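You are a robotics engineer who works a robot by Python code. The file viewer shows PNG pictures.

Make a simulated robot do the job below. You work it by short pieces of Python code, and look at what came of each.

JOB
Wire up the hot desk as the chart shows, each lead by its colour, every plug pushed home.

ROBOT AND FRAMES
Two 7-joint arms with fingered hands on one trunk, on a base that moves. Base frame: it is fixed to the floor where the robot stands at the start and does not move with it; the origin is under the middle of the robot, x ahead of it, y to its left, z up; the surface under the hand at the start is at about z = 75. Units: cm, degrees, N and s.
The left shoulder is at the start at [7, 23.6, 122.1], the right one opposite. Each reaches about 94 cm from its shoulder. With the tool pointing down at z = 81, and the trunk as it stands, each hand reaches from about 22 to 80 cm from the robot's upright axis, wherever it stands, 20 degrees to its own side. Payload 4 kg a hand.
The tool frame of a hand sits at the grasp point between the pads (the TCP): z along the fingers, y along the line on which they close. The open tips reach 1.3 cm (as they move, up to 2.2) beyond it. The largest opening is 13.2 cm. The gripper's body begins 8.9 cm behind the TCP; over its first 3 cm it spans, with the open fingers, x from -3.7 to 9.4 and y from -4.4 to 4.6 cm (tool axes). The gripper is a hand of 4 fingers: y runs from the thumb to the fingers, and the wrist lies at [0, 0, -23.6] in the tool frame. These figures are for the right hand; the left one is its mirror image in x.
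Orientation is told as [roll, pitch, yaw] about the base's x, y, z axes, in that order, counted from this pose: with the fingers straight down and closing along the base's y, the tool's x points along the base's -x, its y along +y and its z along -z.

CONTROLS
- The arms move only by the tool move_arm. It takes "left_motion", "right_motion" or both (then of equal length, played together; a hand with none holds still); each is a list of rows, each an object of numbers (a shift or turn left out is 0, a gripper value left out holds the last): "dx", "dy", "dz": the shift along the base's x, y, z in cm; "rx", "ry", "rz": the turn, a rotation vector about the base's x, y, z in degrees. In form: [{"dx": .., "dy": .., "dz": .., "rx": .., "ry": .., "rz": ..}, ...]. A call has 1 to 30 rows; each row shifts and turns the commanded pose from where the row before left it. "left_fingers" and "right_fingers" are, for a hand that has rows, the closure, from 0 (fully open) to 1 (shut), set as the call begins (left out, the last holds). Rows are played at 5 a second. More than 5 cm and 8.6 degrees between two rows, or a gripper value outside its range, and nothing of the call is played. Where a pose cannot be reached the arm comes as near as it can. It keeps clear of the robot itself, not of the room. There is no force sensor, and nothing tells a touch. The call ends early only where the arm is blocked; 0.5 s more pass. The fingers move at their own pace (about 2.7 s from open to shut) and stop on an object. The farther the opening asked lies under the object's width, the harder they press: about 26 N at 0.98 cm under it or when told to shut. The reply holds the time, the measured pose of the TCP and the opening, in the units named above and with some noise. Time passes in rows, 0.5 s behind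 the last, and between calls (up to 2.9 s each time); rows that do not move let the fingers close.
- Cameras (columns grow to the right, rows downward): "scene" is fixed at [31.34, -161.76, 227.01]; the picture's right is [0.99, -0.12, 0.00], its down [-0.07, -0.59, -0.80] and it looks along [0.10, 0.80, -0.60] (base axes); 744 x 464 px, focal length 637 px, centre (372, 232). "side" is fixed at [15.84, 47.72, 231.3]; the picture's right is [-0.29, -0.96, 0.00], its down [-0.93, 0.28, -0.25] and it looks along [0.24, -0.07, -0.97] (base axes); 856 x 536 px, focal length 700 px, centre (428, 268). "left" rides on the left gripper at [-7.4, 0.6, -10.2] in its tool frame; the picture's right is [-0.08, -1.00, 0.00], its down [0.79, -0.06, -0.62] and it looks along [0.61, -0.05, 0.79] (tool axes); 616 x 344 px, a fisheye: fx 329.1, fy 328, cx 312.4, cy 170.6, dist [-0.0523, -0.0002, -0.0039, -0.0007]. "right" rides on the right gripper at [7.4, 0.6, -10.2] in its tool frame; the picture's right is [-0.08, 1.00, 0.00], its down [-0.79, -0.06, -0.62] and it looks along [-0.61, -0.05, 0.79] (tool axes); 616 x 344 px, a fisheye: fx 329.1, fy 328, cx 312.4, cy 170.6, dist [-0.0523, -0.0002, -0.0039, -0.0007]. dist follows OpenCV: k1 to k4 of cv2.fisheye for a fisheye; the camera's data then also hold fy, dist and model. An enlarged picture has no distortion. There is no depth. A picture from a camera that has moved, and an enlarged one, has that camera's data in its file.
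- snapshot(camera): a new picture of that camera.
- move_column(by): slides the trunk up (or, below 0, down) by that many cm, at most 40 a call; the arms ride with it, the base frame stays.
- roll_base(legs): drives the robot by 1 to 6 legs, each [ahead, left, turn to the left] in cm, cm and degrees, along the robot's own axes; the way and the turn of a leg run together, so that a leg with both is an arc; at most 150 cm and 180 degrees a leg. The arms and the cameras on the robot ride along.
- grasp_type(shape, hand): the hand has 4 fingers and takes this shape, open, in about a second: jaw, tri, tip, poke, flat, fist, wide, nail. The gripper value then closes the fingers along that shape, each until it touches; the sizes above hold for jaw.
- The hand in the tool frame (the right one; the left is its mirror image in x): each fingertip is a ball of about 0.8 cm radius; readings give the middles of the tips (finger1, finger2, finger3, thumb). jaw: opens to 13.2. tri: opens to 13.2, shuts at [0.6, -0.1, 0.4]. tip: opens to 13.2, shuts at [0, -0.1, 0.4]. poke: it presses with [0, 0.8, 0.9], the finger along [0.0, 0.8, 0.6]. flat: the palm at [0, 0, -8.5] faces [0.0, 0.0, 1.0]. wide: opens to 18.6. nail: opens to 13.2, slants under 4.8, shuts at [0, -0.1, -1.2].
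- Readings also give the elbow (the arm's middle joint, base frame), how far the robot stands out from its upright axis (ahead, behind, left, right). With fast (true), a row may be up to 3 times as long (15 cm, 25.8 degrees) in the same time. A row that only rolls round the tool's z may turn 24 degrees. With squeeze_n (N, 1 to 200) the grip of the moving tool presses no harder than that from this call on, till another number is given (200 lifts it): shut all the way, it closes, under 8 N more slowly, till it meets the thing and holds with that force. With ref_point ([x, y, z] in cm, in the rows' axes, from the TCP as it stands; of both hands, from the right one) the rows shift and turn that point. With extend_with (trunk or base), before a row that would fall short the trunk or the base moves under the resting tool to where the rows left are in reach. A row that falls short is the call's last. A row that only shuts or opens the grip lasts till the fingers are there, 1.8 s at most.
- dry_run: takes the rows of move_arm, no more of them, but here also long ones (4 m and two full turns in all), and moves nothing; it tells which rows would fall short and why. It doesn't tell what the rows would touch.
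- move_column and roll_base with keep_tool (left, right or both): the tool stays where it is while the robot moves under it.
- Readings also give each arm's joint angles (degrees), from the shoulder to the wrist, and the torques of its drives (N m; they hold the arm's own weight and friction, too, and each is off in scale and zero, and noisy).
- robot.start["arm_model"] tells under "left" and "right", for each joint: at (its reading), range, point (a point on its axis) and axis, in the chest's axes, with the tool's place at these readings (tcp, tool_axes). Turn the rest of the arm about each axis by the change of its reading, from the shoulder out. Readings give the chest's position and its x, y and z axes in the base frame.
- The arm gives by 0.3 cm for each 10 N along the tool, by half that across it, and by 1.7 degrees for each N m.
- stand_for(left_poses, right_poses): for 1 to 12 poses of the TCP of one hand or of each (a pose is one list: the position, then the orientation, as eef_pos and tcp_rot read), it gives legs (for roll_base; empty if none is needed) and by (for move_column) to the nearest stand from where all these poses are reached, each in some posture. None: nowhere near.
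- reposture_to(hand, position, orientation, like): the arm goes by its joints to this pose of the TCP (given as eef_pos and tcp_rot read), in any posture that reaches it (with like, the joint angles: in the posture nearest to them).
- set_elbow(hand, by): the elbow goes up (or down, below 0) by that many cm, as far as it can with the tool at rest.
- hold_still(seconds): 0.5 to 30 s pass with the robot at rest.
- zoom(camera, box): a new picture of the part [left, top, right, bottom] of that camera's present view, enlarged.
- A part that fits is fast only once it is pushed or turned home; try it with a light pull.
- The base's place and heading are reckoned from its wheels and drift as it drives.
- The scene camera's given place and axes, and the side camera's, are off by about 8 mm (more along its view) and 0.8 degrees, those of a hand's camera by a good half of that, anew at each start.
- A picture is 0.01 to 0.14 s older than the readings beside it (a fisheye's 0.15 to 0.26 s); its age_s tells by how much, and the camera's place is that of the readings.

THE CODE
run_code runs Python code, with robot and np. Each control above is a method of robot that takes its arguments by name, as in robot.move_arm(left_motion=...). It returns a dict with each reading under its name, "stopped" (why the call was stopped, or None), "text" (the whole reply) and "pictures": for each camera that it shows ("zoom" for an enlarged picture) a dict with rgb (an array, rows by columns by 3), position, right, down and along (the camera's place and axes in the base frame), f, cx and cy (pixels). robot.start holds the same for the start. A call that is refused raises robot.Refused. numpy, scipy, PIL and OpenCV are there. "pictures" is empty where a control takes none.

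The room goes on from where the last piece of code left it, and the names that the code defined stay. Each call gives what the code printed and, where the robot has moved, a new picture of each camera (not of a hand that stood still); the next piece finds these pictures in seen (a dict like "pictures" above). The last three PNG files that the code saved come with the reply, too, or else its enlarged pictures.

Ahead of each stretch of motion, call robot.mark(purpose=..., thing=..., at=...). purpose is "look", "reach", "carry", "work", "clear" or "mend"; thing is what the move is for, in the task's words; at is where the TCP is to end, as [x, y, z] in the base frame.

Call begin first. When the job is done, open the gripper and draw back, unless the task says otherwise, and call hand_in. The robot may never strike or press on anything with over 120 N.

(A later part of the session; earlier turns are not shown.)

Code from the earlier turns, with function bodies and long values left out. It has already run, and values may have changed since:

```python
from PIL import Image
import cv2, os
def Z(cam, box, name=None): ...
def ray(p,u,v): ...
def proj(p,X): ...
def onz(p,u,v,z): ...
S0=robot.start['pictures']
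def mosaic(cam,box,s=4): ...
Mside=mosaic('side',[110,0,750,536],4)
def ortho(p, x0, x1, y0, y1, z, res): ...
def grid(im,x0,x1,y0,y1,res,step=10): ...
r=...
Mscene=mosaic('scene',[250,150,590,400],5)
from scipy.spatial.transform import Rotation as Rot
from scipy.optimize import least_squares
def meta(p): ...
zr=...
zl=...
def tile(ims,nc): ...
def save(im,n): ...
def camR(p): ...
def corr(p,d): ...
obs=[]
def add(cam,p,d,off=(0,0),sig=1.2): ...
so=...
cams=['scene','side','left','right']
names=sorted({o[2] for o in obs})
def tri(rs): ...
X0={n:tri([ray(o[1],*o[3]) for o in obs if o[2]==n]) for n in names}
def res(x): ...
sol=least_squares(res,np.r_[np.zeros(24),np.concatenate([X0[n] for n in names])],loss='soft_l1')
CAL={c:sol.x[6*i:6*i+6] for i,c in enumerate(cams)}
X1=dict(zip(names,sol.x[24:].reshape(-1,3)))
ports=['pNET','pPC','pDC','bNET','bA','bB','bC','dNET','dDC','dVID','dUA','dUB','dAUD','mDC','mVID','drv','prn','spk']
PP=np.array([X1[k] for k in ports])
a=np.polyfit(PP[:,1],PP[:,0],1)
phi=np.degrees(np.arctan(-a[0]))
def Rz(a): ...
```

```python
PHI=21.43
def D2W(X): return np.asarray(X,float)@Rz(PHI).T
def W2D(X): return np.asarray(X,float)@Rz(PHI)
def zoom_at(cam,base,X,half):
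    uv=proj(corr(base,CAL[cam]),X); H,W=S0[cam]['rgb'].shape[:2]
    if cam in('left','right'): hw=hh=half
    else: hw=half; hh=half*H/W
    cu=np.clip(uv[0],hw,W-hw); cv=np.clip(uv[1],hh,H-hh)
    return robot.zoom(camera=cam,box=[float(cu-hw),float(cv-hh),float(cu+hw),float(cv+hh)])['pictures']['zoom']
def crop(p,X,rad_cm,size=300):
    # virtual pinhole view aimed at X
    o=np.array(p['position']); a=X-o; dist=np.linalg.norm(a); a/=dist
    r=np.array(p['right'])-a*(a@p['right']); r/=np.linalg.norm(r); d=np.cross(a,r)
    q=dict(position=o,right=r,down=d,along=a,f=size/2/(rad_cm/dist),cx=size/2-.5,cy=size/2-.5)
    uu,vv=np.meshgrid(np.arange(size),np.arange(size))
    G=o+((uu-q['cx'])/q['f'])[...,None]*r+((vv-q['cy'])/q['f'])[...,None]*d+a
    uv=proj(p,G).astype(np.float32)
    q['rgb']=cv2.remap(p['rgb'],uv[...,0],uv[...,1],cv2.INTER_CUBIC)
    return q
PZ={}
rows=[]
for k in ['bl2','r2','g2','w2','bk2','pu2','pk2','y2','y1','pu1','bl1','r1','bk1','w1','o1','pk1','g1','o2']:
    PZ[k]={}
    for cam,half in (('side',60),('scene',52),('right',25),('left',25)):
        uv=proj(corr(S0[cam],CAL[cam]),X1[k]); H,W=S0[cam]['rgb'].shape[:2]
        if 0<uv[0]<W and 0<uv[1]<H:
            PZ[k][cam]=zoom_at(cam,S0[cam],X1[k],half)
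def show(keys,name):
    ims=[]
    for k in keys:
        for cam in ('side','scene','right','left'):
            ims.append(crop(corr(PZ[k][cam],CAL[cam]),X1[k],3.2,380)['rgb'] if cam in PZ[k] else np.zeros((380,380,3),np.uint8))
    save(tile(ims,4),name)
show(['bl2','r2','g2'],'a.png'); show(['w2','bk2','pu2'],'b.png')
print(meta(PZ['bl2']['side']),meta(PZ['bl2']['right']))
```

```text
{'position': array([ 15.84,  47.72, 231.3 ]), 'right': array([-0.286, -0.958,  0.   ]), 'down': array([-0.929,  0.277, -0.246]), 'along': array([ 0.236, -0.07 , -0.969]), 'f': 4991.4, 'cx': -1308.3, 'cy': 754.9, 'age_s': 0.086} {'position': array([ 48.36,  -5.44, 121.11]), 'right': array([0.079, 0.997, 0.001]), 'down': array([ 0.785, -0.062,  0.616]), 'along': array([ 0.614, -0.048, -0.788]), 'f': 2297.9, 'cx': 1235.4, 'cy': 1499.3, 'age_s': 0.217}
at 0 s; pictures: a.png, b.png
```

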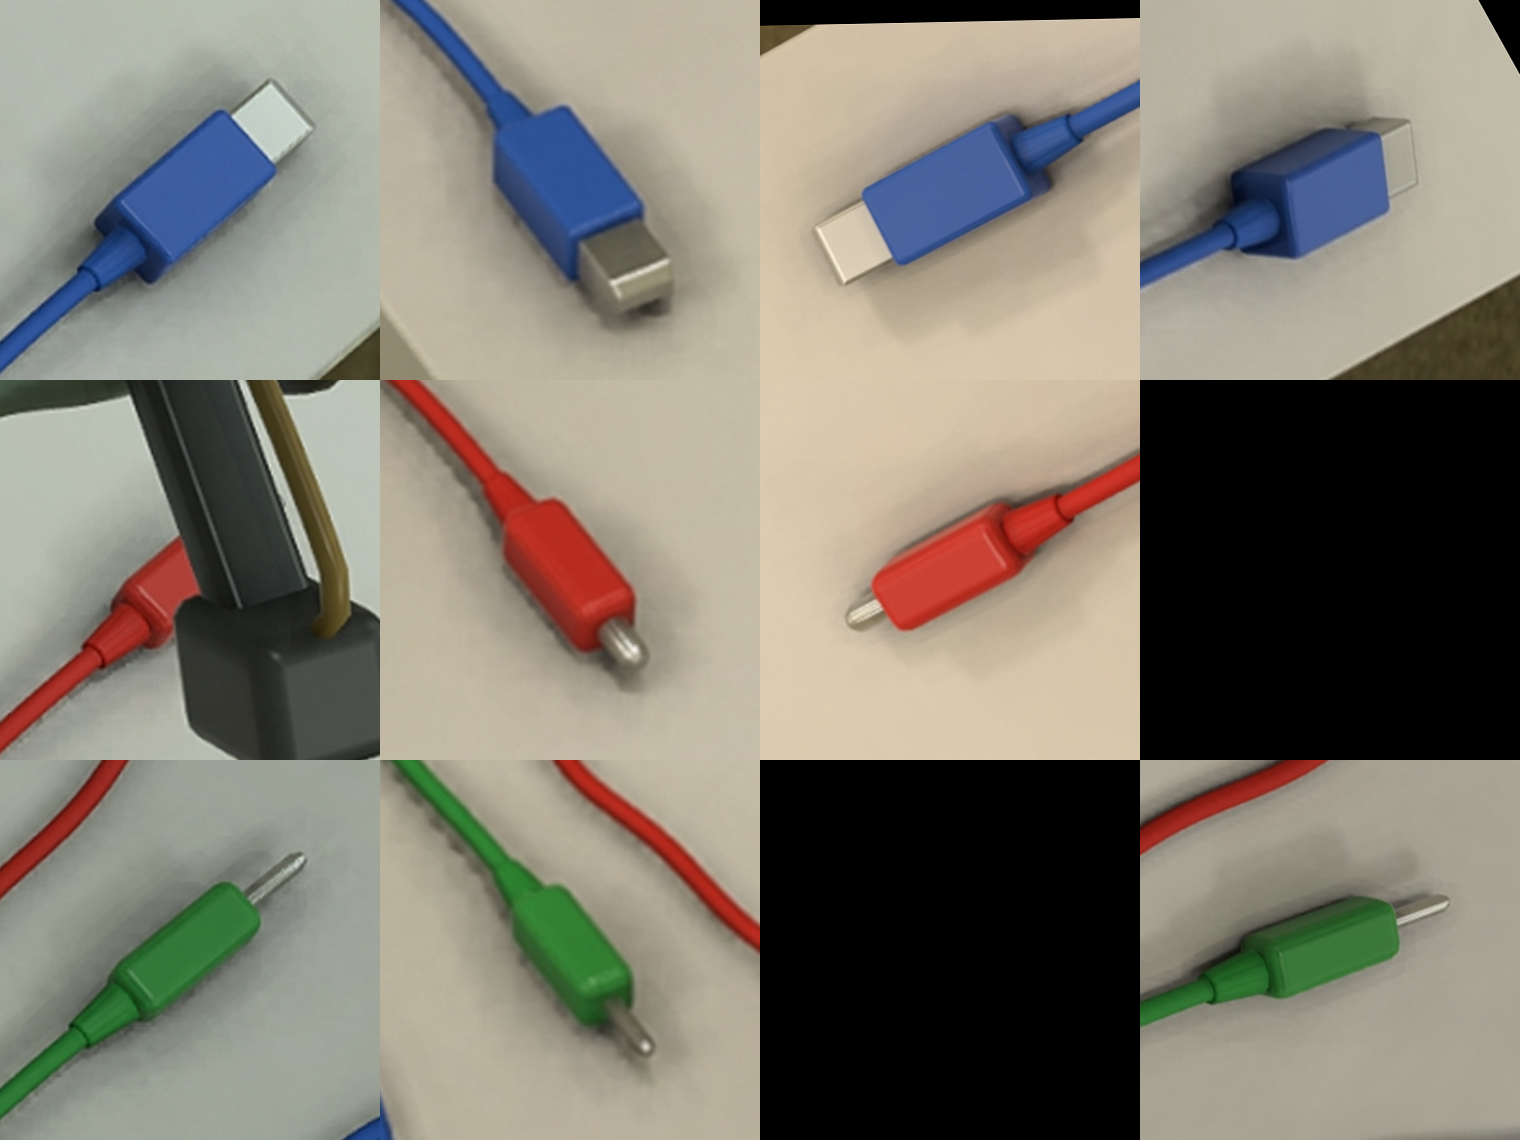

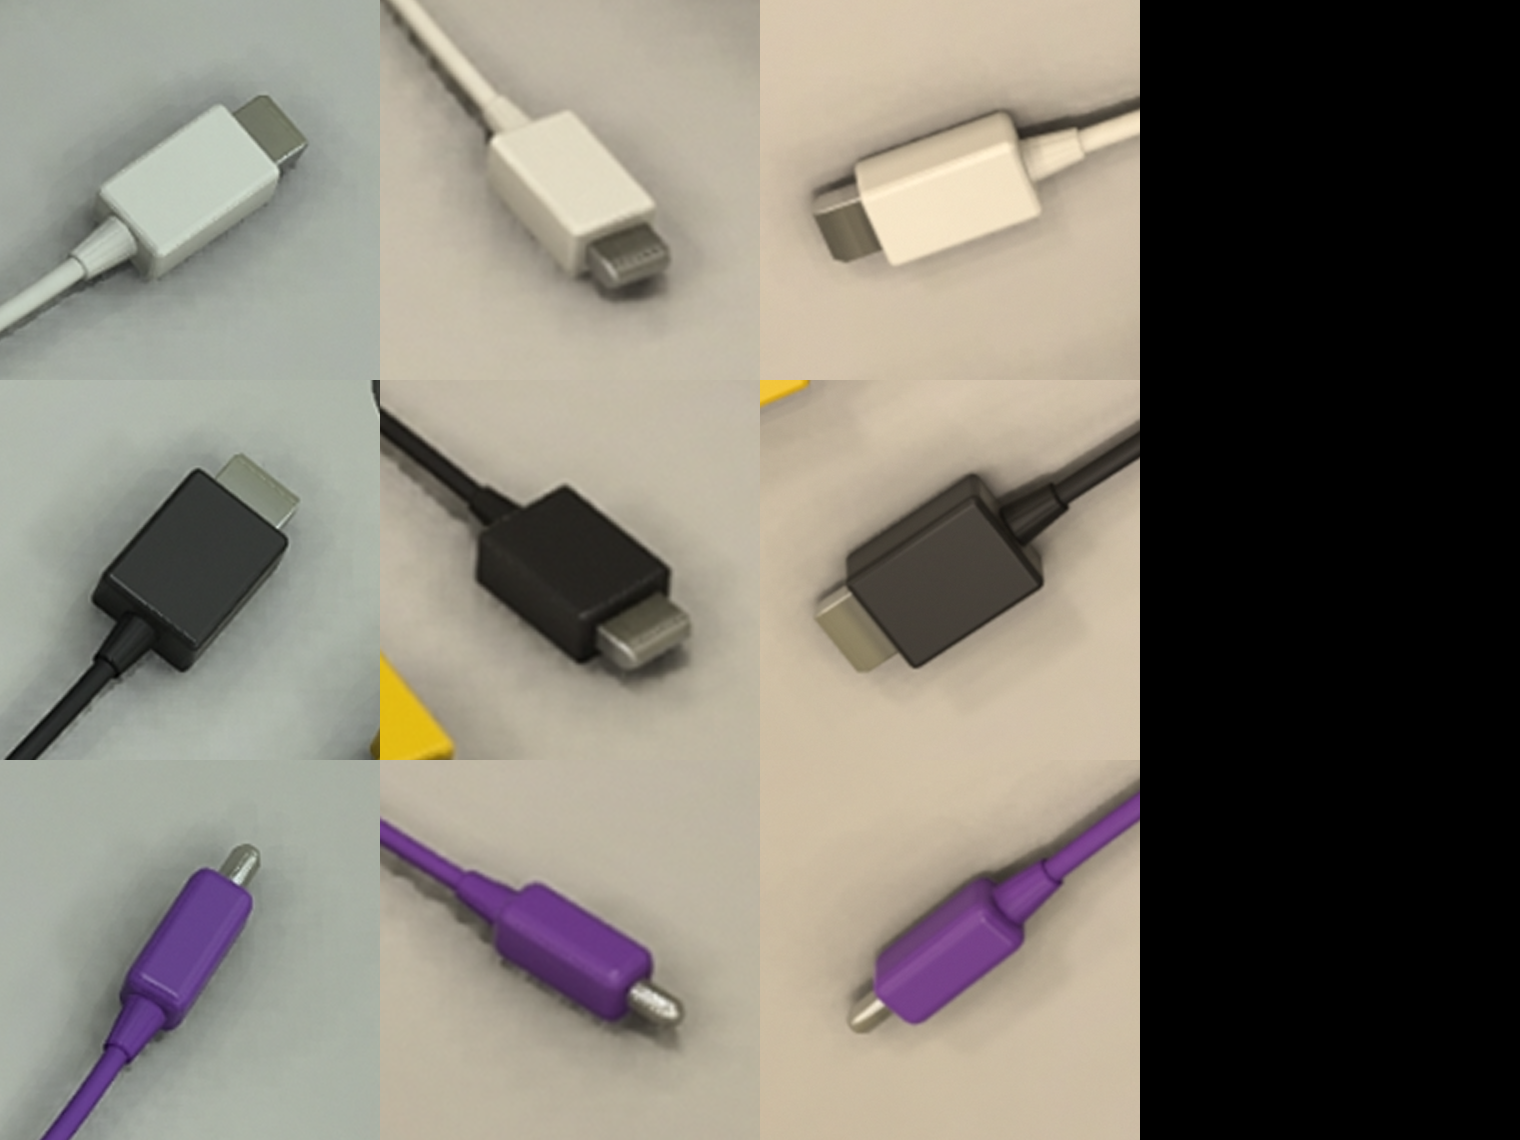

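```python
from scipy.spatial import ConvexHull
from scipy.ndimage import map_coordinates, gaussian_filter
def toD(p,cam,st=None,cal=None):
    q=corr(p,CAL[cam] if cal is None else cal); q['cx']=p['cx']-.5; q['cy']=p['cy']-.5
    R=Rz(-PHI); t=np.zeros(3)
    if st is not None and cam in('left','right'): R,t=st
    q['position']=R@q['position']+t
    for k in('right','down','along'): q[k]=R@q[k]
    return q
def fib(n):
    i=np.arange(n)+.5; ph=np.arccos(1-2*i/n); th=np.pi*(1+5**.5)*i
    return np.stack([np.cos(th)*np.sin(ph),np.sin(th)*np.sin(ph),np.cos(ph)],1)
FB=fib(1200); SG=np.sign(FB)
def body_pts(dim): L,W,H,r=dim[:4]; return SG*(np.array([L,W,H])/2-r)+FB*r
TY={'NET':[2.6,1.5,1.4,.12,1.2,1.17,.8],'USB':[2.6,1.6,1.2,.12,.9,1.2,.45],'VID':[2.6,2.0,1.2,.12,.9,1.4,.45],'DC':[2.6,1.2,1.2,.25,.95,.55,.55],'AUD':[2.6,1.1,1.1,.25,1.4,.35,.35]}
KT={'bl':'NET','y':'NET','w':'USB','pk':'USB','bk':'VID','pu':'DC','r':'DC','o':'DC','g':'AUD'}
def tip_pts(ty):
    L,W,H,r,l,w,h=TY[ty]; out=[]
    ch=0.12 if ty!='AUD' else 0.08
    for x,s in((L/2,0),(L/2+l-.2,0),(L/2+l,ch)):
        if ty in('DC','AUD'):
            for a in np.arange(16)*np.pi/8: out.append([x,(w/2-s)*np.cos(a),(w/2-s)*np.sin(a)])
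        else:
            for a in(-1,1):
                for b in(-1,1): out.append([x,a*(w/2-s),b*(h/2-s)])
    return np.array(out)
BOOT=lambda L:np.array([[-L/2-x,r*np.cos(a),r*np.sin(a)] for x,r in((0,.42),(1.1,.3),(2.5,.3)) for a in np.arange(12)*np.pi/6])
def ypr(y,p=0,r=0): return Rot.from_euler('ZYX',[y,p,r],degrees=True).as_matrix()
def sil(q,c,R,dim,n=120):
    P=body_pts(dim); uv=proj(q,c+P@R.T); h=ConvexHull(uv).vertices
    h2=np.roll(h,-1); seg=np.linalg.norm(uv[h2]-uv[h],axis=1); cum=np.r_[0,np.cumsum(seg)]
    s=(np.arange(n)+.5)/n*cum[-1]; i=np.searchsorted(cum,s)-1; f=(s-cum[i])/seg[i]
    ia,ib=h[i],h2[i]; t=(uv[ib]-uv[ia])/seg[i][:,None]; N=np.stack([t[:,1],-t[:,0]],1)
    U=proj(q,c+(P[ia]*(1-f[:,None])+P[ib]*f[:,None])@R.T)
    if np.mean(np.sum((U-U.mean(0))*N,1))<0: N=-N
    return ia,ib,f,U,N
def inhull(uv,U,m):
    h=cv2.convexHull(uv.astype(np.float32)); return np.array([cv2.pointPolygonTest(h,(float(a),float(b)),True)>-m for a,b in U])
def lab(q):
    if 'lab' not in q:
        im=q['rgb'].astype(np.float32)/255; im=np.stack([gaussian_filter(im[...,i],0.8) for i in range(3)],-1)
        q['lab']=cv2.cvtColor(im,cv2.COLOR_RGB2Lab)
    return q['lab']
def samp(im,uv): return np.stack([map_coordinates(im[...,i],[uv[...,1],uv[...,0]],order=1,mode='nearest') for i in range(3)],-1)
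def edges(q,c,R,ty,rng,col,mask=None):
    dim=TY[ty]; ia,ib,f,U,N=sil(q,c,R,dim); ppc=q['f']/np.linalg.norm(c-q['position'])
    ok=~inhull(proj(q,c+BOOT(dim[0])@R.T),U,.06*ppc)
    if col in('w','bk'): ok&=~inhull(proj(q,c+tip_pts(ty)@R.T),U,.03*ppc)
    elif (q['position']-c)@R[:,0]>0: ok&=~inhull(proj(q,c+tip_pts(ty)@R.T),U,.03*ppc)
    if mask is not None: ok&=mask(U)
    s=np.arange(-rng*ppc-3,rng*ppc+3.01,.5); L=samp(lab(q),U[:,None]+s[None,:,None]*N[:,None])
    if col=='w': g=L[...,0]
    elif col=='bk': g=-L[...,0]
    else:
        rgb=samp(q['rgb'].astype(np.float32),U[:,None]+s[None,:,None]*N[:,None])
        w={'bl':[-1,0,1],'y':[.5,.5,-1],'pk':[1,-1,0],'pu':[.3,-1,.7],'r':[1,-.7,-.3],'o':[1,0,-1],'g':[-.7,1,-.3]}[col]
        g=gaussian_filter(rgb@np.array(w,float),(0,1.6))
    G=g[:,:-4]-g[:,4:]; sc=s[2:-2]
    j=np.argmax(G*np.exp(-.5*(sc/(1.5*rng*ppc))**2),1); j=np.clip(j,1,G.shape[1]-2); k=np.arange(len(j))
    a,b,cc=G[k,j-1],G[k,j],G[k,j+1]; d=np.clip((a-cc)/(2*(a-2*b+cc)-1e-9),-1,1)
    off=sc[j]+d*.5; ok&=(b>(1.5 if col in('w','bk') else 5))&(j>1)&(j<G.shape[1]-2)
    return dict(q=q,ia=ia[ok],ib=ib[ok],f=f[ok],E=(U+off[:,None]*N)[ok],N=N[ok],ppc=ppc)
def eres(e,c,R,dim,q=None):
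    P=body_pts(dim); X=P[e['ia']]*(1-e['f'][:,None])+P[e['ib']]*e['f'][:,None]
    return np.sum((proj(q or e['q'],c+X@R.T)-e['E'])*e['N'],1)/e['ppc']
def draw(q,c,R,ty,e=None):
    im=q['rgb'].copy()
    U=sil(q,c,R,TY[ty])[3]; cv2.polylines(im,[np.round(U*16).astype(np.int32)],True,(0,255,255),1,cv2.LINE_AA,4)
    h=cv2.convexHull(proj(q,c+tip_pts(ty)@R.T).astype(np.float32)); cv2.polylines(im,[np.round(h*16).astype(np.int32)],True,(255,0,255),1,cv2.LINE_AA,4)
    if e is not None:
        for u in e['E']: cv2.circle(im,tuple(np.round(u*16).astype(int)),16,(255,255,255),-1,cv2.LINE_AA,4)
    return im
# first yaws from the top view (direction to the tip, base frame)
yw0={'bl2':-69,'r2':-65,'g2':-72,'w2':-75,'bk2':-58,'pu2':-48,'pk2':-70,'y2':-69,'y1':135,'pu1':126,'bl1':108,'r1':108,'bk1':108,'w1':112,'o1':110,'pk1':113,'g1':108,'o2':-68}
ZD=75.4
PL={k:dict(c=np.r_[W2D(X1[k])[:2],ZD+TY[KT[k[:-1]]][2]/2],yaw=yw0[k]-PHI) for k in yw0}
vis={'bl2':'side scene right left','r2':'scene right','g2':'side scene left','w2':'side scene right','bk2':'side scene right','pu2':'side scene right','pk2':'side scene right','y2':'scene right left','y1':'side scene left','pu1':'side scene left','bl1':'scene left','r1':'scene left','bk1':'side scene','w1':'side','o1':'side left','pk1':'side left','g1':'side scene','o2':'side right'}
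V={(k,cam):crop(toD(PZ[k][cam],cam),PL[k]['c'],3.2,380) for k in vis for cam in vis[k].split() if cam in PZ[k]}
def fit1(k,rngs=(.4,.25,.12,.08)):
    ty=KT[k[:-1]]; c=PL[k]['c'].copy(); y=PL[k]['yaw']
    for rg in rngs:
        es=[edges(V[kk],c,ypr(y),ty,rg,k[:-1]) for kk in V if kk[0]==k]
        z0=c[2]
        s=least_squares(lambda x:np.r_[np.concatenate([eres(e,x[:3],ypr(x[3]),TY[ty]) for e in es]),(x[2]-z0)*.5],np.r_[c,y],loss='soft_l1',f_scale=.03)
        c=s.x[:3]; y=s.x[3]
    PL[k]=dict(c=c,yaw=y); return np.sqrt(np.mean(s.fun**2))
for k in PL: e=fit1(k); print(k,PL[k],round(e,3))
save(tile([draw(V[kk],PL[kk[0]]['c'],ypr(PL[kk[0]]['yaw']),KT[kk[0][:-1]]) for kk in list(V)[:20]],5),'a.png')
```

```text
bl2 {'c': array([ 41.329, -40.031,  76.232]), 'yaw': np.float64(-89.58247393871208)} 0.055
r2 {'c': array([ 49.599, -48.431,  76.22 ]), 'yaw': np.float64(-89.90950354839502)} 0.029
g2 {'c': array([ 46.225, -15.58 ,  76.212]), 'yaw': np.float64(-89.72033763737365)} 0.036
w2 {'c': array([ 76.65 , -29.141,  76.347]), 'yaw': np.float64(-91.66917253470027)} 0.031
bk2 {'c': array([ 61.571, -30.647,  76.3  ]), 'yaw': np.float64(-80.37769254453207)} 0.04
pu2 {'c': array([ 71.071, -38.493,  76.317]), 'yaw': np.float64(-72.54275404743434)} 0.04
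pk2 {'c': array([ 67.845, -11.232,  76.293]), 'yaw': np.float64(-88.15774092173181)} 0.03
y2 {'c': array([ 56.63 , -32.478,  76.384]), 'yaw': np.float64(-91.65324334919637)} 0.045
y1 {'c': array([56.817, 30.861, 76.395]), 'yaw': np.float64(112.64532043299268)} 0.045
pu1 {'c': array([49.395, 32.165, 76.368]), 'yaw': np.float64(106.81189704299051)} 0.048
bl1 {'c': array([41.288, 18.924, 76.365]), 'yaw': np.float64(89.90555123456305)} 0.043
r1 {'c': array([49.536,  5.571, 76.333]), 'yaw': np.float64(89.69137479361825)} 0.034
bk1 {'c': array([63.886, 32.377, 76.359]), 'yaw': np.float64(87.54860199792778)} 0.02
w1 {'c': array([79.   , 38.729, 75.903]), 'yaw': np.float64(88.91855242344883)} 0.022
o1 {'c': array([71.168, 65.111, 76.557]), 'yaw': np.float64(91.18406770969564)} 0.028
pk1 {'c': array([65.464, 62.661, 76.461]), 'yaw': np.float64(92.74290085537427)} 0.031
g1 {'c': array([46.256, 64.302, 76.242]), 'yaw': np.float64(89.68124207083815)} 0.037
o2 {'c': array([72.691, 11.042, 76.179]), 'yaw': np.float64(-88.16236757693356)} 0.04
at 0 s; pictures: a.png
```

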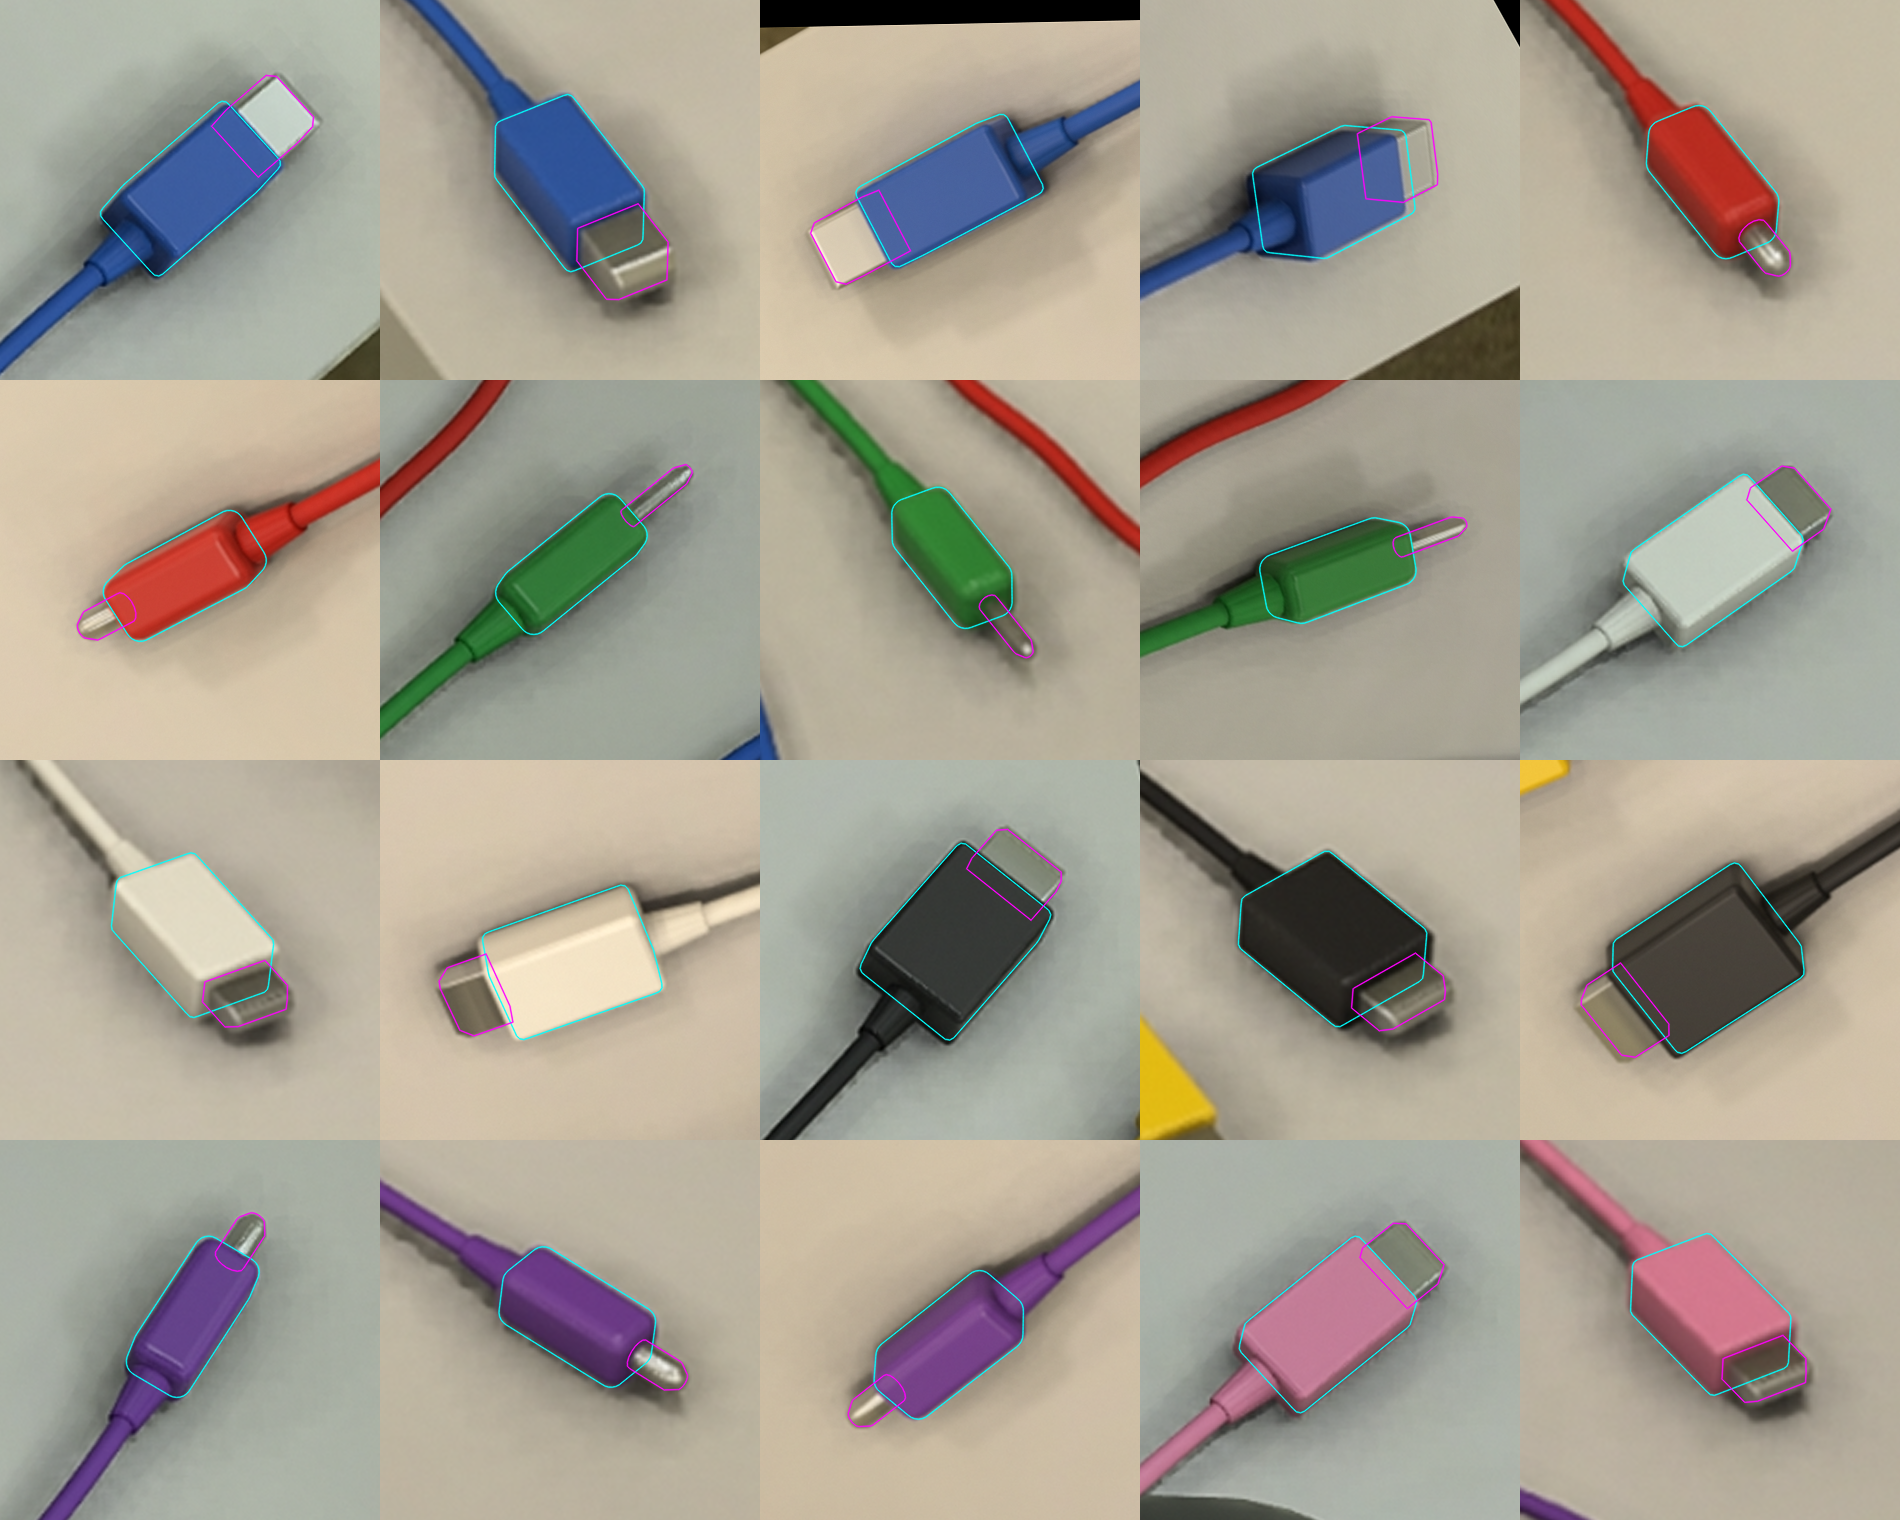

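```python
NF=84.27; ZP=79.92
PT={k:W2D(X1[k])[1] for k in ports}
PTY=dict(pNET='NET',pPC='NET',pDC='DC',bNET='NET',bA='DC',bB='DC',bC='DC',dNET='NET',dDC='DC',dVID='VID',dUA='USB',dUB='USB',dAUD='AUD',mDC='DC',mVID='VID',drv='USB',prn='USB',spk='AUD')
def pp(k): return np.array([NF,PT[k],ZP])
QZ={}
for k in ports:
    for cam,half in (('side',60),('scene',52),('right',25),('left',25)):
        uv=proj(corr(S0[cam],CAL[cam]),D2W(pp(k))); H,W=S0[cam]['rgb'].shape[:2]
        if 0<uv[0]<W and 0<uv[1]<H: QZ[k,cam]=zoom_at(cam,S0[cam],D2W(pp(k)),half)
QZ['bB','left']=QZ['bA','left']=QZ['bC','left']=QZ['bNET','left']=QZ['pDC','left']=QZ['pPC','left']=zl[0]
def front(q,k,half=2.2,res=.02):
    a=np.arange(-half,half+1e-6,res); tt,zz=np.meshgrid(-a,-a)
    uv=proj(q,pp(k)+np.stack([0*tt,tt,zz],-1)).astype(np.float32)
    im=cv2.remap(q['rgb'],uv[...,0],uv[...,1],cv2.INTER_CUBIC); c=len(a)//2
    for j in(-1,0,1):
        d=int(round(j/res)); cv2.line(im,(c+d,0),(c+d,15),(255,0,0),1); cv2.line(im,(0,c+d),(15,c+d),(255,0,0),1)
    cv2.drawMarker(im,(c,c),(255,0,0),cv2.MARKER_CROSS,9,1)
    return im
ims=[]
for ks in(ports[:9],ports[9:]):
    for cam in('side','scene','right','left'):
        if cam=='left' and ks[0]!='pNET': continue
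        ims+=[front(toD(QZ[k,cam],cam),k) if (k,cam) in QZ else np.zeros((221,221,3),np.uint8) for k in ks]
save(tile(ims,9),'a.png')
```

```text
at 0 s; pictures: a.png
```

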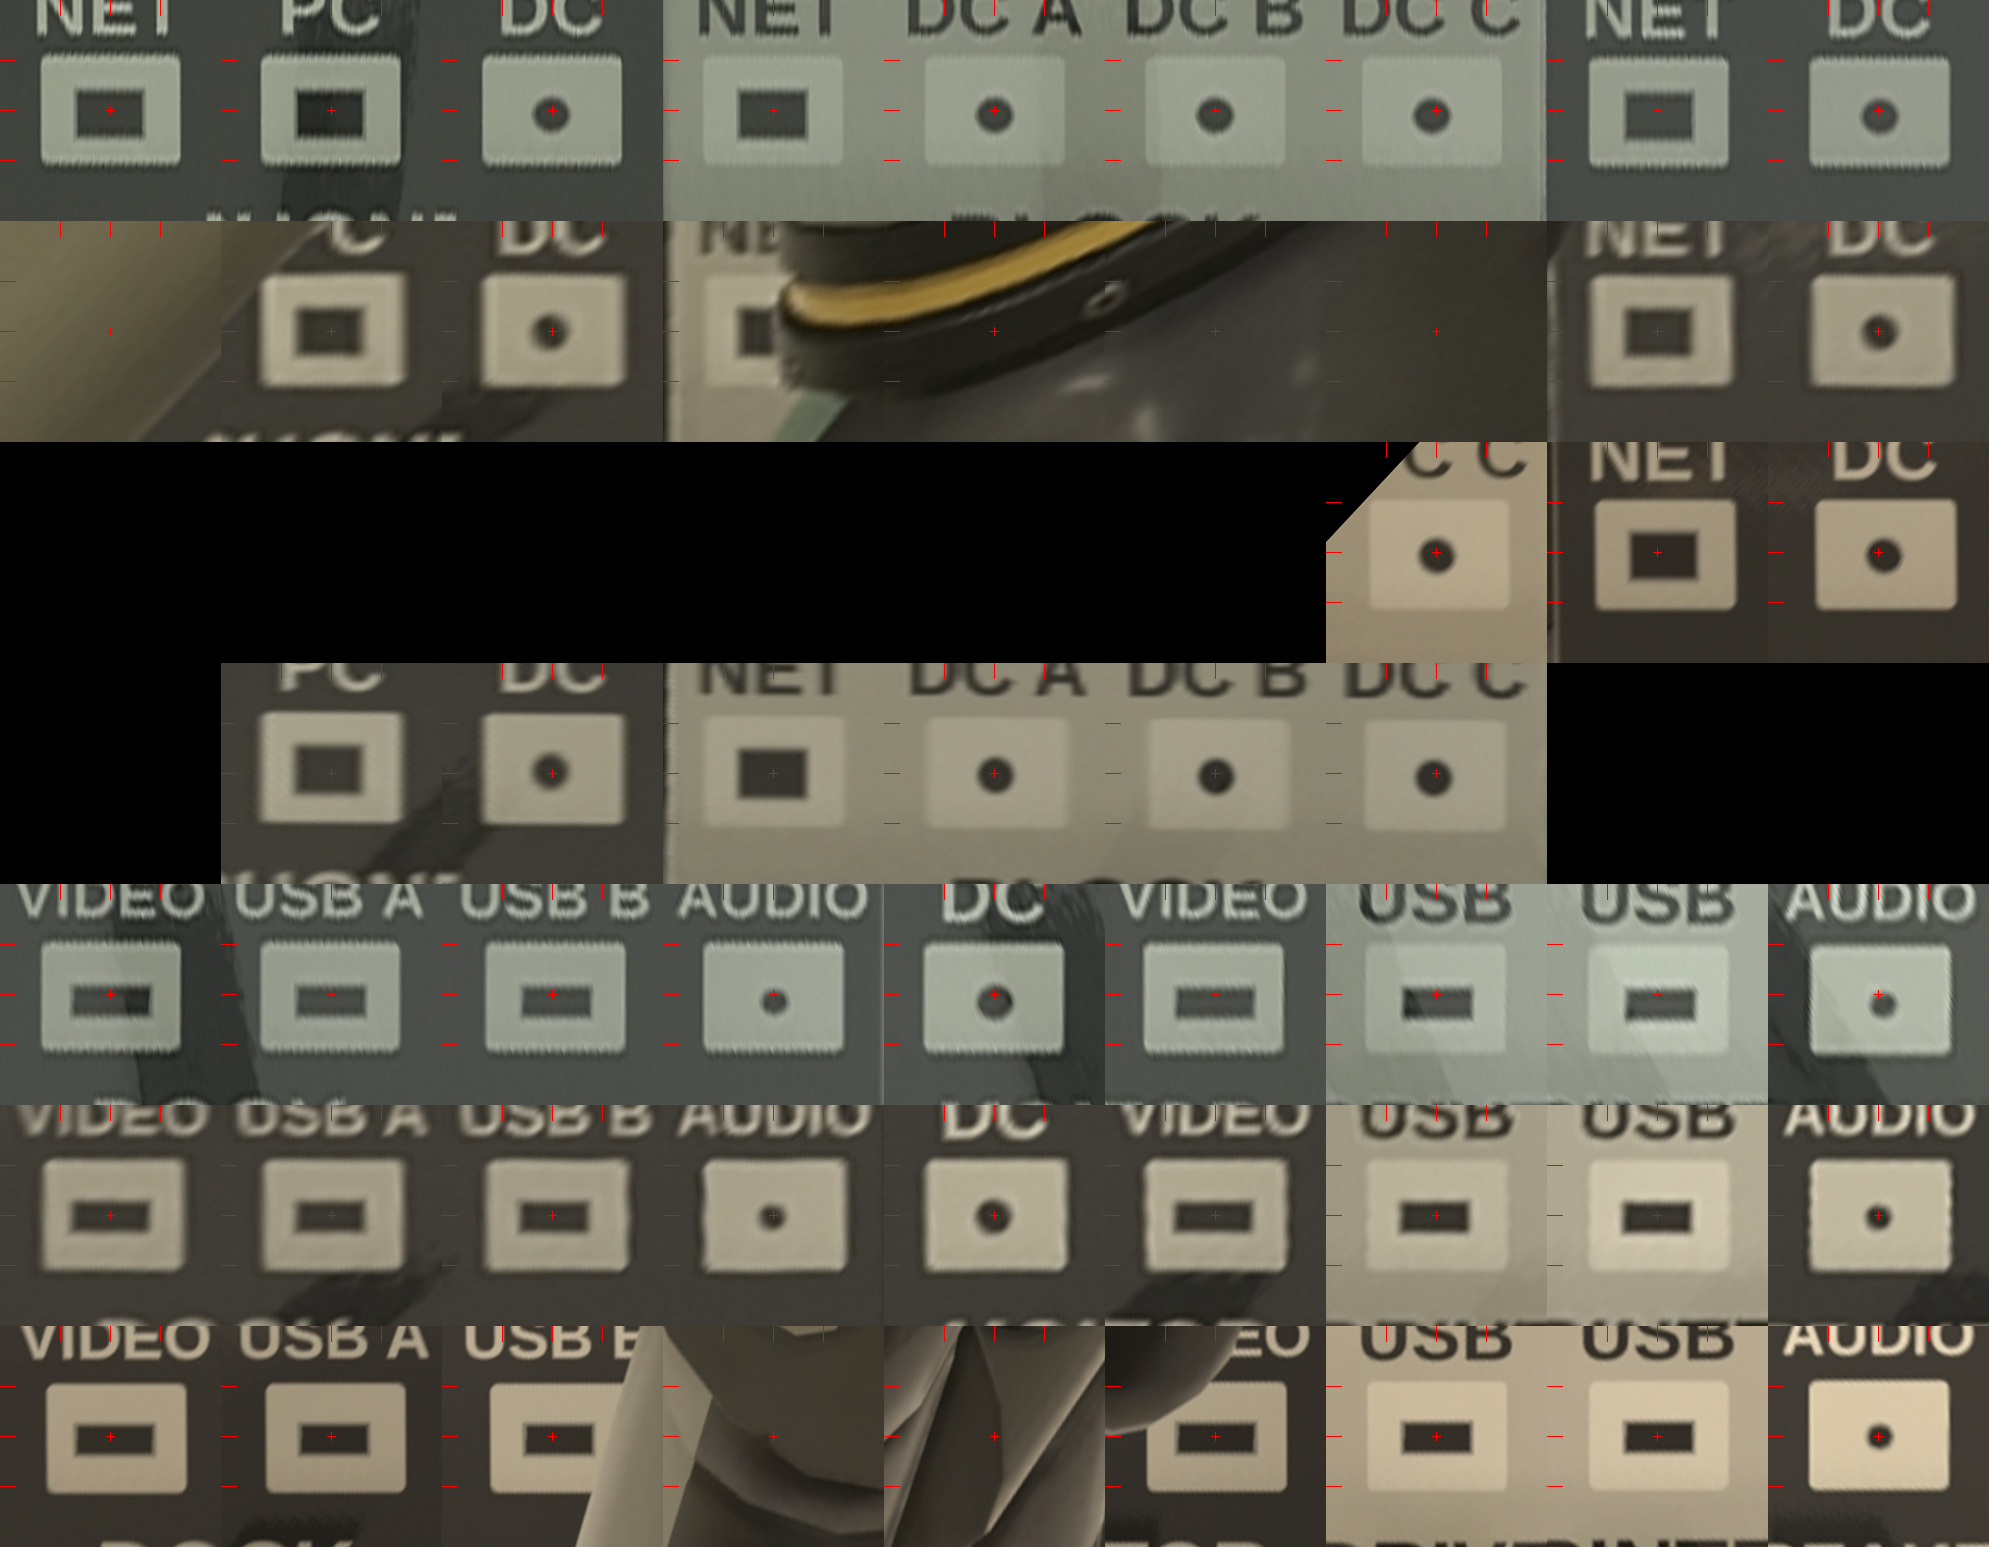

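```python
HOLE={'NET':(1.37,.97),'USB':(1.37,.62),'VID':(1.57,.62),'DC':(.72,.72),'AUD':(.52,.52)}
def port_model(k):
    w,h=HOLE[PTY[k]]; P=[];N=[];K=[]
    def rect(w,h,m,sg,kind,n):
        for s in(-1,1):
            for a in np.linspace(-w/2+m,w/2-m,n): P.append([0,a,s*h/2]);N.append([0,0,s*sg]);K.append(kind)
            for a in np.linspace(-h/2+m,h/2-m,n-2): P.append([0,s*w/2,a]);N.append([0,s*sg,0]);K.append(kind)
    rect(2.8,2.2,.3,1,0,8)
    if PTY[k] in('DC','AUD'):
        for a in np.arange(20)*np.pi/10: P.append([0,w/2*np.cos(a),w/2*np.sin(a)]);N.append([0,-np.cos(a),-np.sin(a)]);K.append(1)
    else: rect(w,h,.14,-1,1,6)
    return np.array(P),np.array(N,float),np.array(K)   # N points from bright to dark
def port_edges(q,k,rng=.25,mask=None,thr=2.0):
    P,N,K=port_model(k); s=np.arange(-rng-.04,rng+.0401,.01)
    uv=proj(q,pp(k)+P[:,None]+s[None,:,None]*N[:,None]); H,W=q['rgb'].shape[:2]
    ok=(uv[...,0].min(1)>1)&(uv[...,0].max(1)<W-2)&(uv[...,1].min(1)>1)&(uv[...,1].max(1)<H-2)
    g=gaussian_filter(samp(lab(q),uv)[...,0],(0,1.0)); G=g[:,:-8]-g[:,8:]; sc=s[4:-4]
    j=np.argmax(G,1); ok&=(j>0)&(j<G.shape[1]-1); j=np.clip(j,1,G.shape[1]-2); i=np.arange(len(j))
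    a,b,c=G[i,j-1],G[i,j],G[i,j+1]; off=sc[j]+.01*np.clip((a-c)/(2*(a-2*b+c)-1e-9),-1,1); ok&=b>thr
    E=proj(q,pp(k)+P+off[:,None]*N); T=proj(q,pp(k)+P+off[:,None]*N+.01*np.cross([1,0,0],N))-E
    T/=np.linalg.norm(T,axis=1)[:,None]; Nn=np.stack([T[:,1],-T[:,0]],1)
    Nn*=np.sign(np.sum(Nn*(proj(q,pp(k)+P+(off[:,None]+.01)*N)-E),1))[:,None]
    if mask is not None: ok&=mask(E)
    return dict(q=q,k=k,P=P[ok],K=K[ok],E=E[ok],N=Nn[ok],ppc=q['f']/np.linalg.norm(pp(k)-q['position']))
def pres(e,q=None,X=None,dh=-.02):
    X=pp(e['k']) if X is None else X
    return np.sum((proj(q or e['q'],X+e['P']+np.outer(e['K'],[dh,0,0]))-e['E'])*e['N'],1)/e['ppc']
def moved(q,R,t,o):
    # rigid change of a camera: turn R about o, then shift t
    r={a:b for a,b in q.items() if a not in('rgb','lab')}
    r['position']=o+R@(q['position']-o)+t
    for k in('right','down','along'): r[k]=R@q[k]
    return r
def rv(v): return Rot.from_rotvec(np.radians(v)).as_matrix()
pvis={'side':ports,'scene':['pPC','pDC']+ports[7:],'right':['bC','dNET','dDC','dVID','dUA','drv','prn','spk'],'left':ports[1:7]}
tys=list(TY); pk=list(PL)
for it in range(3):
    QV={(k,c):crop(toD(QZ[k,c],c),pp(k),2.4,240) for c in pvis for k in pvis[c]}
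    V={(k,cam):crop(toD(PZ[k][cam],cam),PL[k]['c'],3.2,380) for k in vis for cam in vis[k].split() if cam in PZ[k]}
    PE={kc:port_edges(QV[kc],kc[0],(.25,.15,.1)[it]) for kc in QV}
    BE={kc:edges(V[kc],PL[kc[0]]['c'],ypr(PL[kc[0]]['yaw']),KT[kc[0][:-1]],(.35,.2,.1)[it],kc[0][:-1]) for kc in V}
    CN={c:toD(S0[c],c) for c in cams}
    def unpack(x):
        C={c:x[6*i:6*i+6] for i,c in enumerate(cams)}; x=x[24:]
        nf,zp,zd,dphi=x[:4]; x=x[4:]; pt=dict(zip(ports,x[:18])); x=x[18:]
        dm=dict(zip(tys,x[:20].reshape(5,4))); x=x[20:]; pl=dict(zip(pk,x.reshape(-1,3)))
        return C,nf,zp,zd,dphi,pt,dm,pl
    def res(x):
        C,nf,zp,zd,dphi,pt,dm,pl=unpack(x); T={}
        for c in cams:
            n=toD(meta(S0[c]),c,cal=C[c]); Rd=Rz(-dphi); R=Rd@camR(n)@camR(CN[c]).T
            T[c]=(R,Rd@n['position']-CN[c]['position'],CN[c]['position'])
        r=[pres(e,moved(e['q'],*T[c]),np.array([nf,pt[k],zp]))/.02*.3 for (k,c),e in PE.items()]
        for (k,c),e in BE.items():
            d=dm[KT[k[:-1]]]; r.append(eres(e,np.r_[pl[k][:2],zd+d[2]/2],ypr(pl[k][2]),d,moved(e['q'],*T[c]))/.02*.15)
        for c in cams: r.append(C[c]/(np.array([.5,.5,.8,.5,.5,.5])*(1 if c in('scene','side') else .55))*.3)
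        return np.concatenate(r)
    x0=np.r_[np.concatenate([CAL[c] for c in cams]),NF,ZP,ZD if it else 75.68,0,[PT[k] for k in ports],np.concatenate([TY[t][:4] for t in tys]),np.concatenate([np.r_[PL[k]['c'][:2],PL[k]['yaw']] for k in pk])]
    s=least_squares(res,x0,loss='soft_l1',f_scale=.4,max_nfev=12,x_scale='jac')
    CAL,NF,ZP,ZD,dphi,PT,dm,pl=unpack(s.x); PHI+=dphi
    for t in tys: TY[t][:4]=list(dm[t])
    for k in pk: PL[k]=dict(c=np.r_[pl[k][:2],ZD+TY[KT[k[:-1]]][2]/2],yaw=pl[k][2])
    print(it,s.cost,np.median(np.abs(s.fun)),PHI,NF,ZP,ZD)
print(CAL); print({t:np.round(TY[t],3) for t in tys}); print({k:round(v,3) for k,v in PT.items()})
for k in pk: print(k,PL[k]['c'],round(PL[k]['yaw'],1))
```

```text
0 114.02049112983859 0.08654144333837246 21.429414692481277 84.26345283652782 79.88551538498513 75.67816084982135
1 83.79772988483961 0.07232612271611441 21.4559167442765 84.07709030171065 79.61978461536499 75.45212436577808
2 67.20705031834 0.06733241558104151 21.45473246388697 84.07460391801091 79.61530240190434 75.45354413117359
{'scene': array([ 0.116,  0.553, -0.1  ,  0.074, -0.211,  0.105]), 'side': array([ 0.156, -0.245,  0.67 , -0.19 , -0.109, -0.193]), 'left': array([-0.384, -0.023,  0.328,  0.134, -0.214,  0.088]), 'right': array([-0.108,  0.155, -1.101,  0.426, -0.282, -0.122])}
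{'NET': array([2.75 , 1.455, 1.268, 0.135, 1.2  , 1.17 , 0.8  ]), 'USB': array([2.772, 1.662, 1.104, 0.171, 0.9  , 1.2  , 0.45 ]), 'VID': array([2.776, 2.082, 1.179, 0.179, 0.9  , 1.4  , 0.45 ]), 'DC': array([2.733, 1.142, 1.167, 0.282, 0.95 , 0.55 , 0.55 ]), 'AUD': array([2.709, 1.037, 1.06 , 0.273, 1.4  , 0.35 , 0.35 ])}
{'pNET': np.float64(58.858), 'pPC': np.float64(53.89), 'pDC': np.float64(48.92), 'bNET': np.float64(41.056), 'bA': np.float64(36.692), 'bB': np.float64(32.296), 'bC': np.float64(27.928), 'dNET': np.float64(20.57), 'dDC': np.float64(16.192), 'dVID': np.float64(11.819), 'dUA': np.float64(7.442), 'dUB': np.float64(3.074), 'dAUD': np.float64(-1.298), 'mDC': np.float64(-9.461), 'mVID': np.float64(-15.023), 'drv': np.float64(-23.674), 'prn': np.float64(-33.61), 'spk': np.float64(-44.546)}
bl2 [ 41.074 -40.138  76.088] -89.7
r2 [ 49.333 -48.523  76.037] -90.0
g2 [ 46.004 -15.681  75.984] -89.9
w2 [ 76.483 -29.197  76.005] -91.7
bk2 [ 61.361 -30.755  76.043] -80.0
pu2 [ 70.865 -38.547  76.037] -72.9
pk2 [ 67.647 -11.282  76.005] -87.9
y2 [ 56.419 -32.516  76.088] -91.6
y1 [56.627 30.857 76.088] 112.7
pu1 [49.189 32.153 76.037] 107.1
bl1 [41.08  18.918 76.088] 90.0
r1 [49.334  5.554 76.037] 90.1
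bk1 [63.679 32.407 76.043] 86.9
w1 [78.749 38.776 76.005] 87.7
o1 [70.989 65.132 76.037] 91.7
pk1 [65.272 62.649 76.005] 92.0
g1 [45.99  64.273 75.984] 89.9
o2 [72.432 11.05  76.037] -88.4
at 0 s; pictures: none, as the robot has not moved
```

```python
sD=toD(meta(Mside),'side'); cD=toD(meta(Mscene),'scene'); s0D=toD(meta(S0['side']),'side'); c0D=toD(meta(S0['scene']),'scene')
def fo(c,r): return proj(Mside,[115-0.1*r,100-0.1*c,75])
print('monitor bottom left',tri([ray(sD,*fo(585,219)),ray(cD,960,160)]))
print('chart bottom right',tri([ray(sD,*fo(527,229)),ray(cD,978,195)]))
def onx(p,u,v,x): o,d=ray(p,u,v); return o+d*(x-o[0])/d[0]
for nm,uv in dict(mon_br=(1313,456),mon_tr=(1370,128)).items(): print(nm,onx(cD,*uv,92))
for nm,uv in dict(spk_top=(1339,665),prn_top=(1160,570),drv_top=(1092,495),mon_top=(974,425),dock_top=(950,404)).items(): print(nm,onx(cD,*uv,NF))
for nm,uv in dict(ph_top=(103,558),blk_top=(280,488)).items(): print(nm,onx(sD,*fo(*uv),NF))
print('table corners',onz(s0D,290,523,ZD),onz(s0D,124,287,ZD),onz(s0D,734,171,ZD),onz(cD,1608,840,ZD))
print('wall foot left',onz(s0D,322,503,0),onz(c0D,200,313,0),onz(c0D,280,298,0),onz(c0D,100,365,0))
print('legs',onz(cD,222,805,0),onz(c0D,415,464,10))
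AM=robot.start['arm_model']
def fk(h,q):
    m=AM[h]; R=np.eye(3); t=np.zeros(3); pts=[];ax=[]
    for i in range(7):
        a=R@np.array(m['axis'][i]); a/=np.linalg.norm(a); p=R@np.array(m['point'][i])+t
        pts.append(p);ax.append(a); Ri=rv(a*(q[i]-m['at'][i])); R=Ri@R; t=Ri@(t-p)+p
    return R@np.array(m['tcp'])+t, R@np.array(m['tool_axes']).T, np.array(pts), np.array(ax)
R0=np.diag([-1.,1,-1])
def Rtool(rpy): return Rot.from_euler('xyz',rpy,degrees=True).as_matrix()@R0
for h in('left','right'):
    p,R,pts,ax=fk(h,robot.start[h+'_joint angles']); Rc=np.array(robot.start['chest axes']).T
    print(h,Rc@p+robot.start['chest position'],robot.start[h+'_eef_pos'],(Rc@R).round(3).tolist())
r=robot.dry_run(right_motion=[{'dx':5}]); print(r)
print(robot.stand_for(right_poses=[[80,20,80,0,-30,21]]))
```

```text
monitor bottom left [92.428  9.405 95.188]
chart bottom right [96.785 13.106 88.405]
mon_br [ 92.    -34.258  95.852]
mon_tr [ 92.    -34.622 121.897]
spk_top [ 84.075 -47.944  91.017]
prn_top [ 84.075 -29.503  85.578]
drv_top [ 84.075 -21.226  86.489]
mon_top [84.075 -6.48  82.995]
dock_top [84.075 -3.214 82.833]
ph_top [84.075 60.543 84.603]
blk_top [84.075 42.748 84.845]
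table corners [37.281 71.181 75.454] [101.91   71.785  75.454] [ 37.203 -57.196  75.454] [101.755 -57.548  75.454]
wall foot left [38.336 75.85   0.   ] [ 3.811 87.272  0.   ] [43.859 78.359  0.   ] [-47.047  75.363   0.   ]
legs [46.637 66.073  0.   ] [ 51.324 -44.232  10.   ]
left [ 44.368  33.541 109.603] [44.91, 33.66, 109.3] [[-1.0, -0.0, 0.003], [-0.0, 1.0, 0.0], [-0.003, 0.0, -1.0]]
right [ 55.183  -6.131 111.345] [55.71, -6.11, 110.88] [[-1.0, 0.001, 0.004], [0.001, 1.0, 0.0], [-0.004, 0.0, -1.0]]
{'stopped': None, 'text': 'every row is in reach\nright fingertips at the last pose, as now bent (base frame): [[58.2, 1.2, 110.6], [60.5, 1.2, 110.6], [62.8, 1.2, 110.6], [60.5, -13.7, 110.7]]', 'every row is in reach': '', 'right fingertips at the last pose, as now bent (base frame)': [[58.2, 1.2, 110.6], [60.5, 1.2, 110.6], [62.8, 1.2, 110.6], [60.5, -13.7, 110.7]], 'pictures': {}}
{'stopped': None, 'text': 'legs: [[22.5, 7.5, 0.0]]\nby: 0.0', 'legs': [[22.5, 7.5, 0.0]], 'by': 0.0, 'pictures': {}}
at 0 s; pictures: scene, side
```

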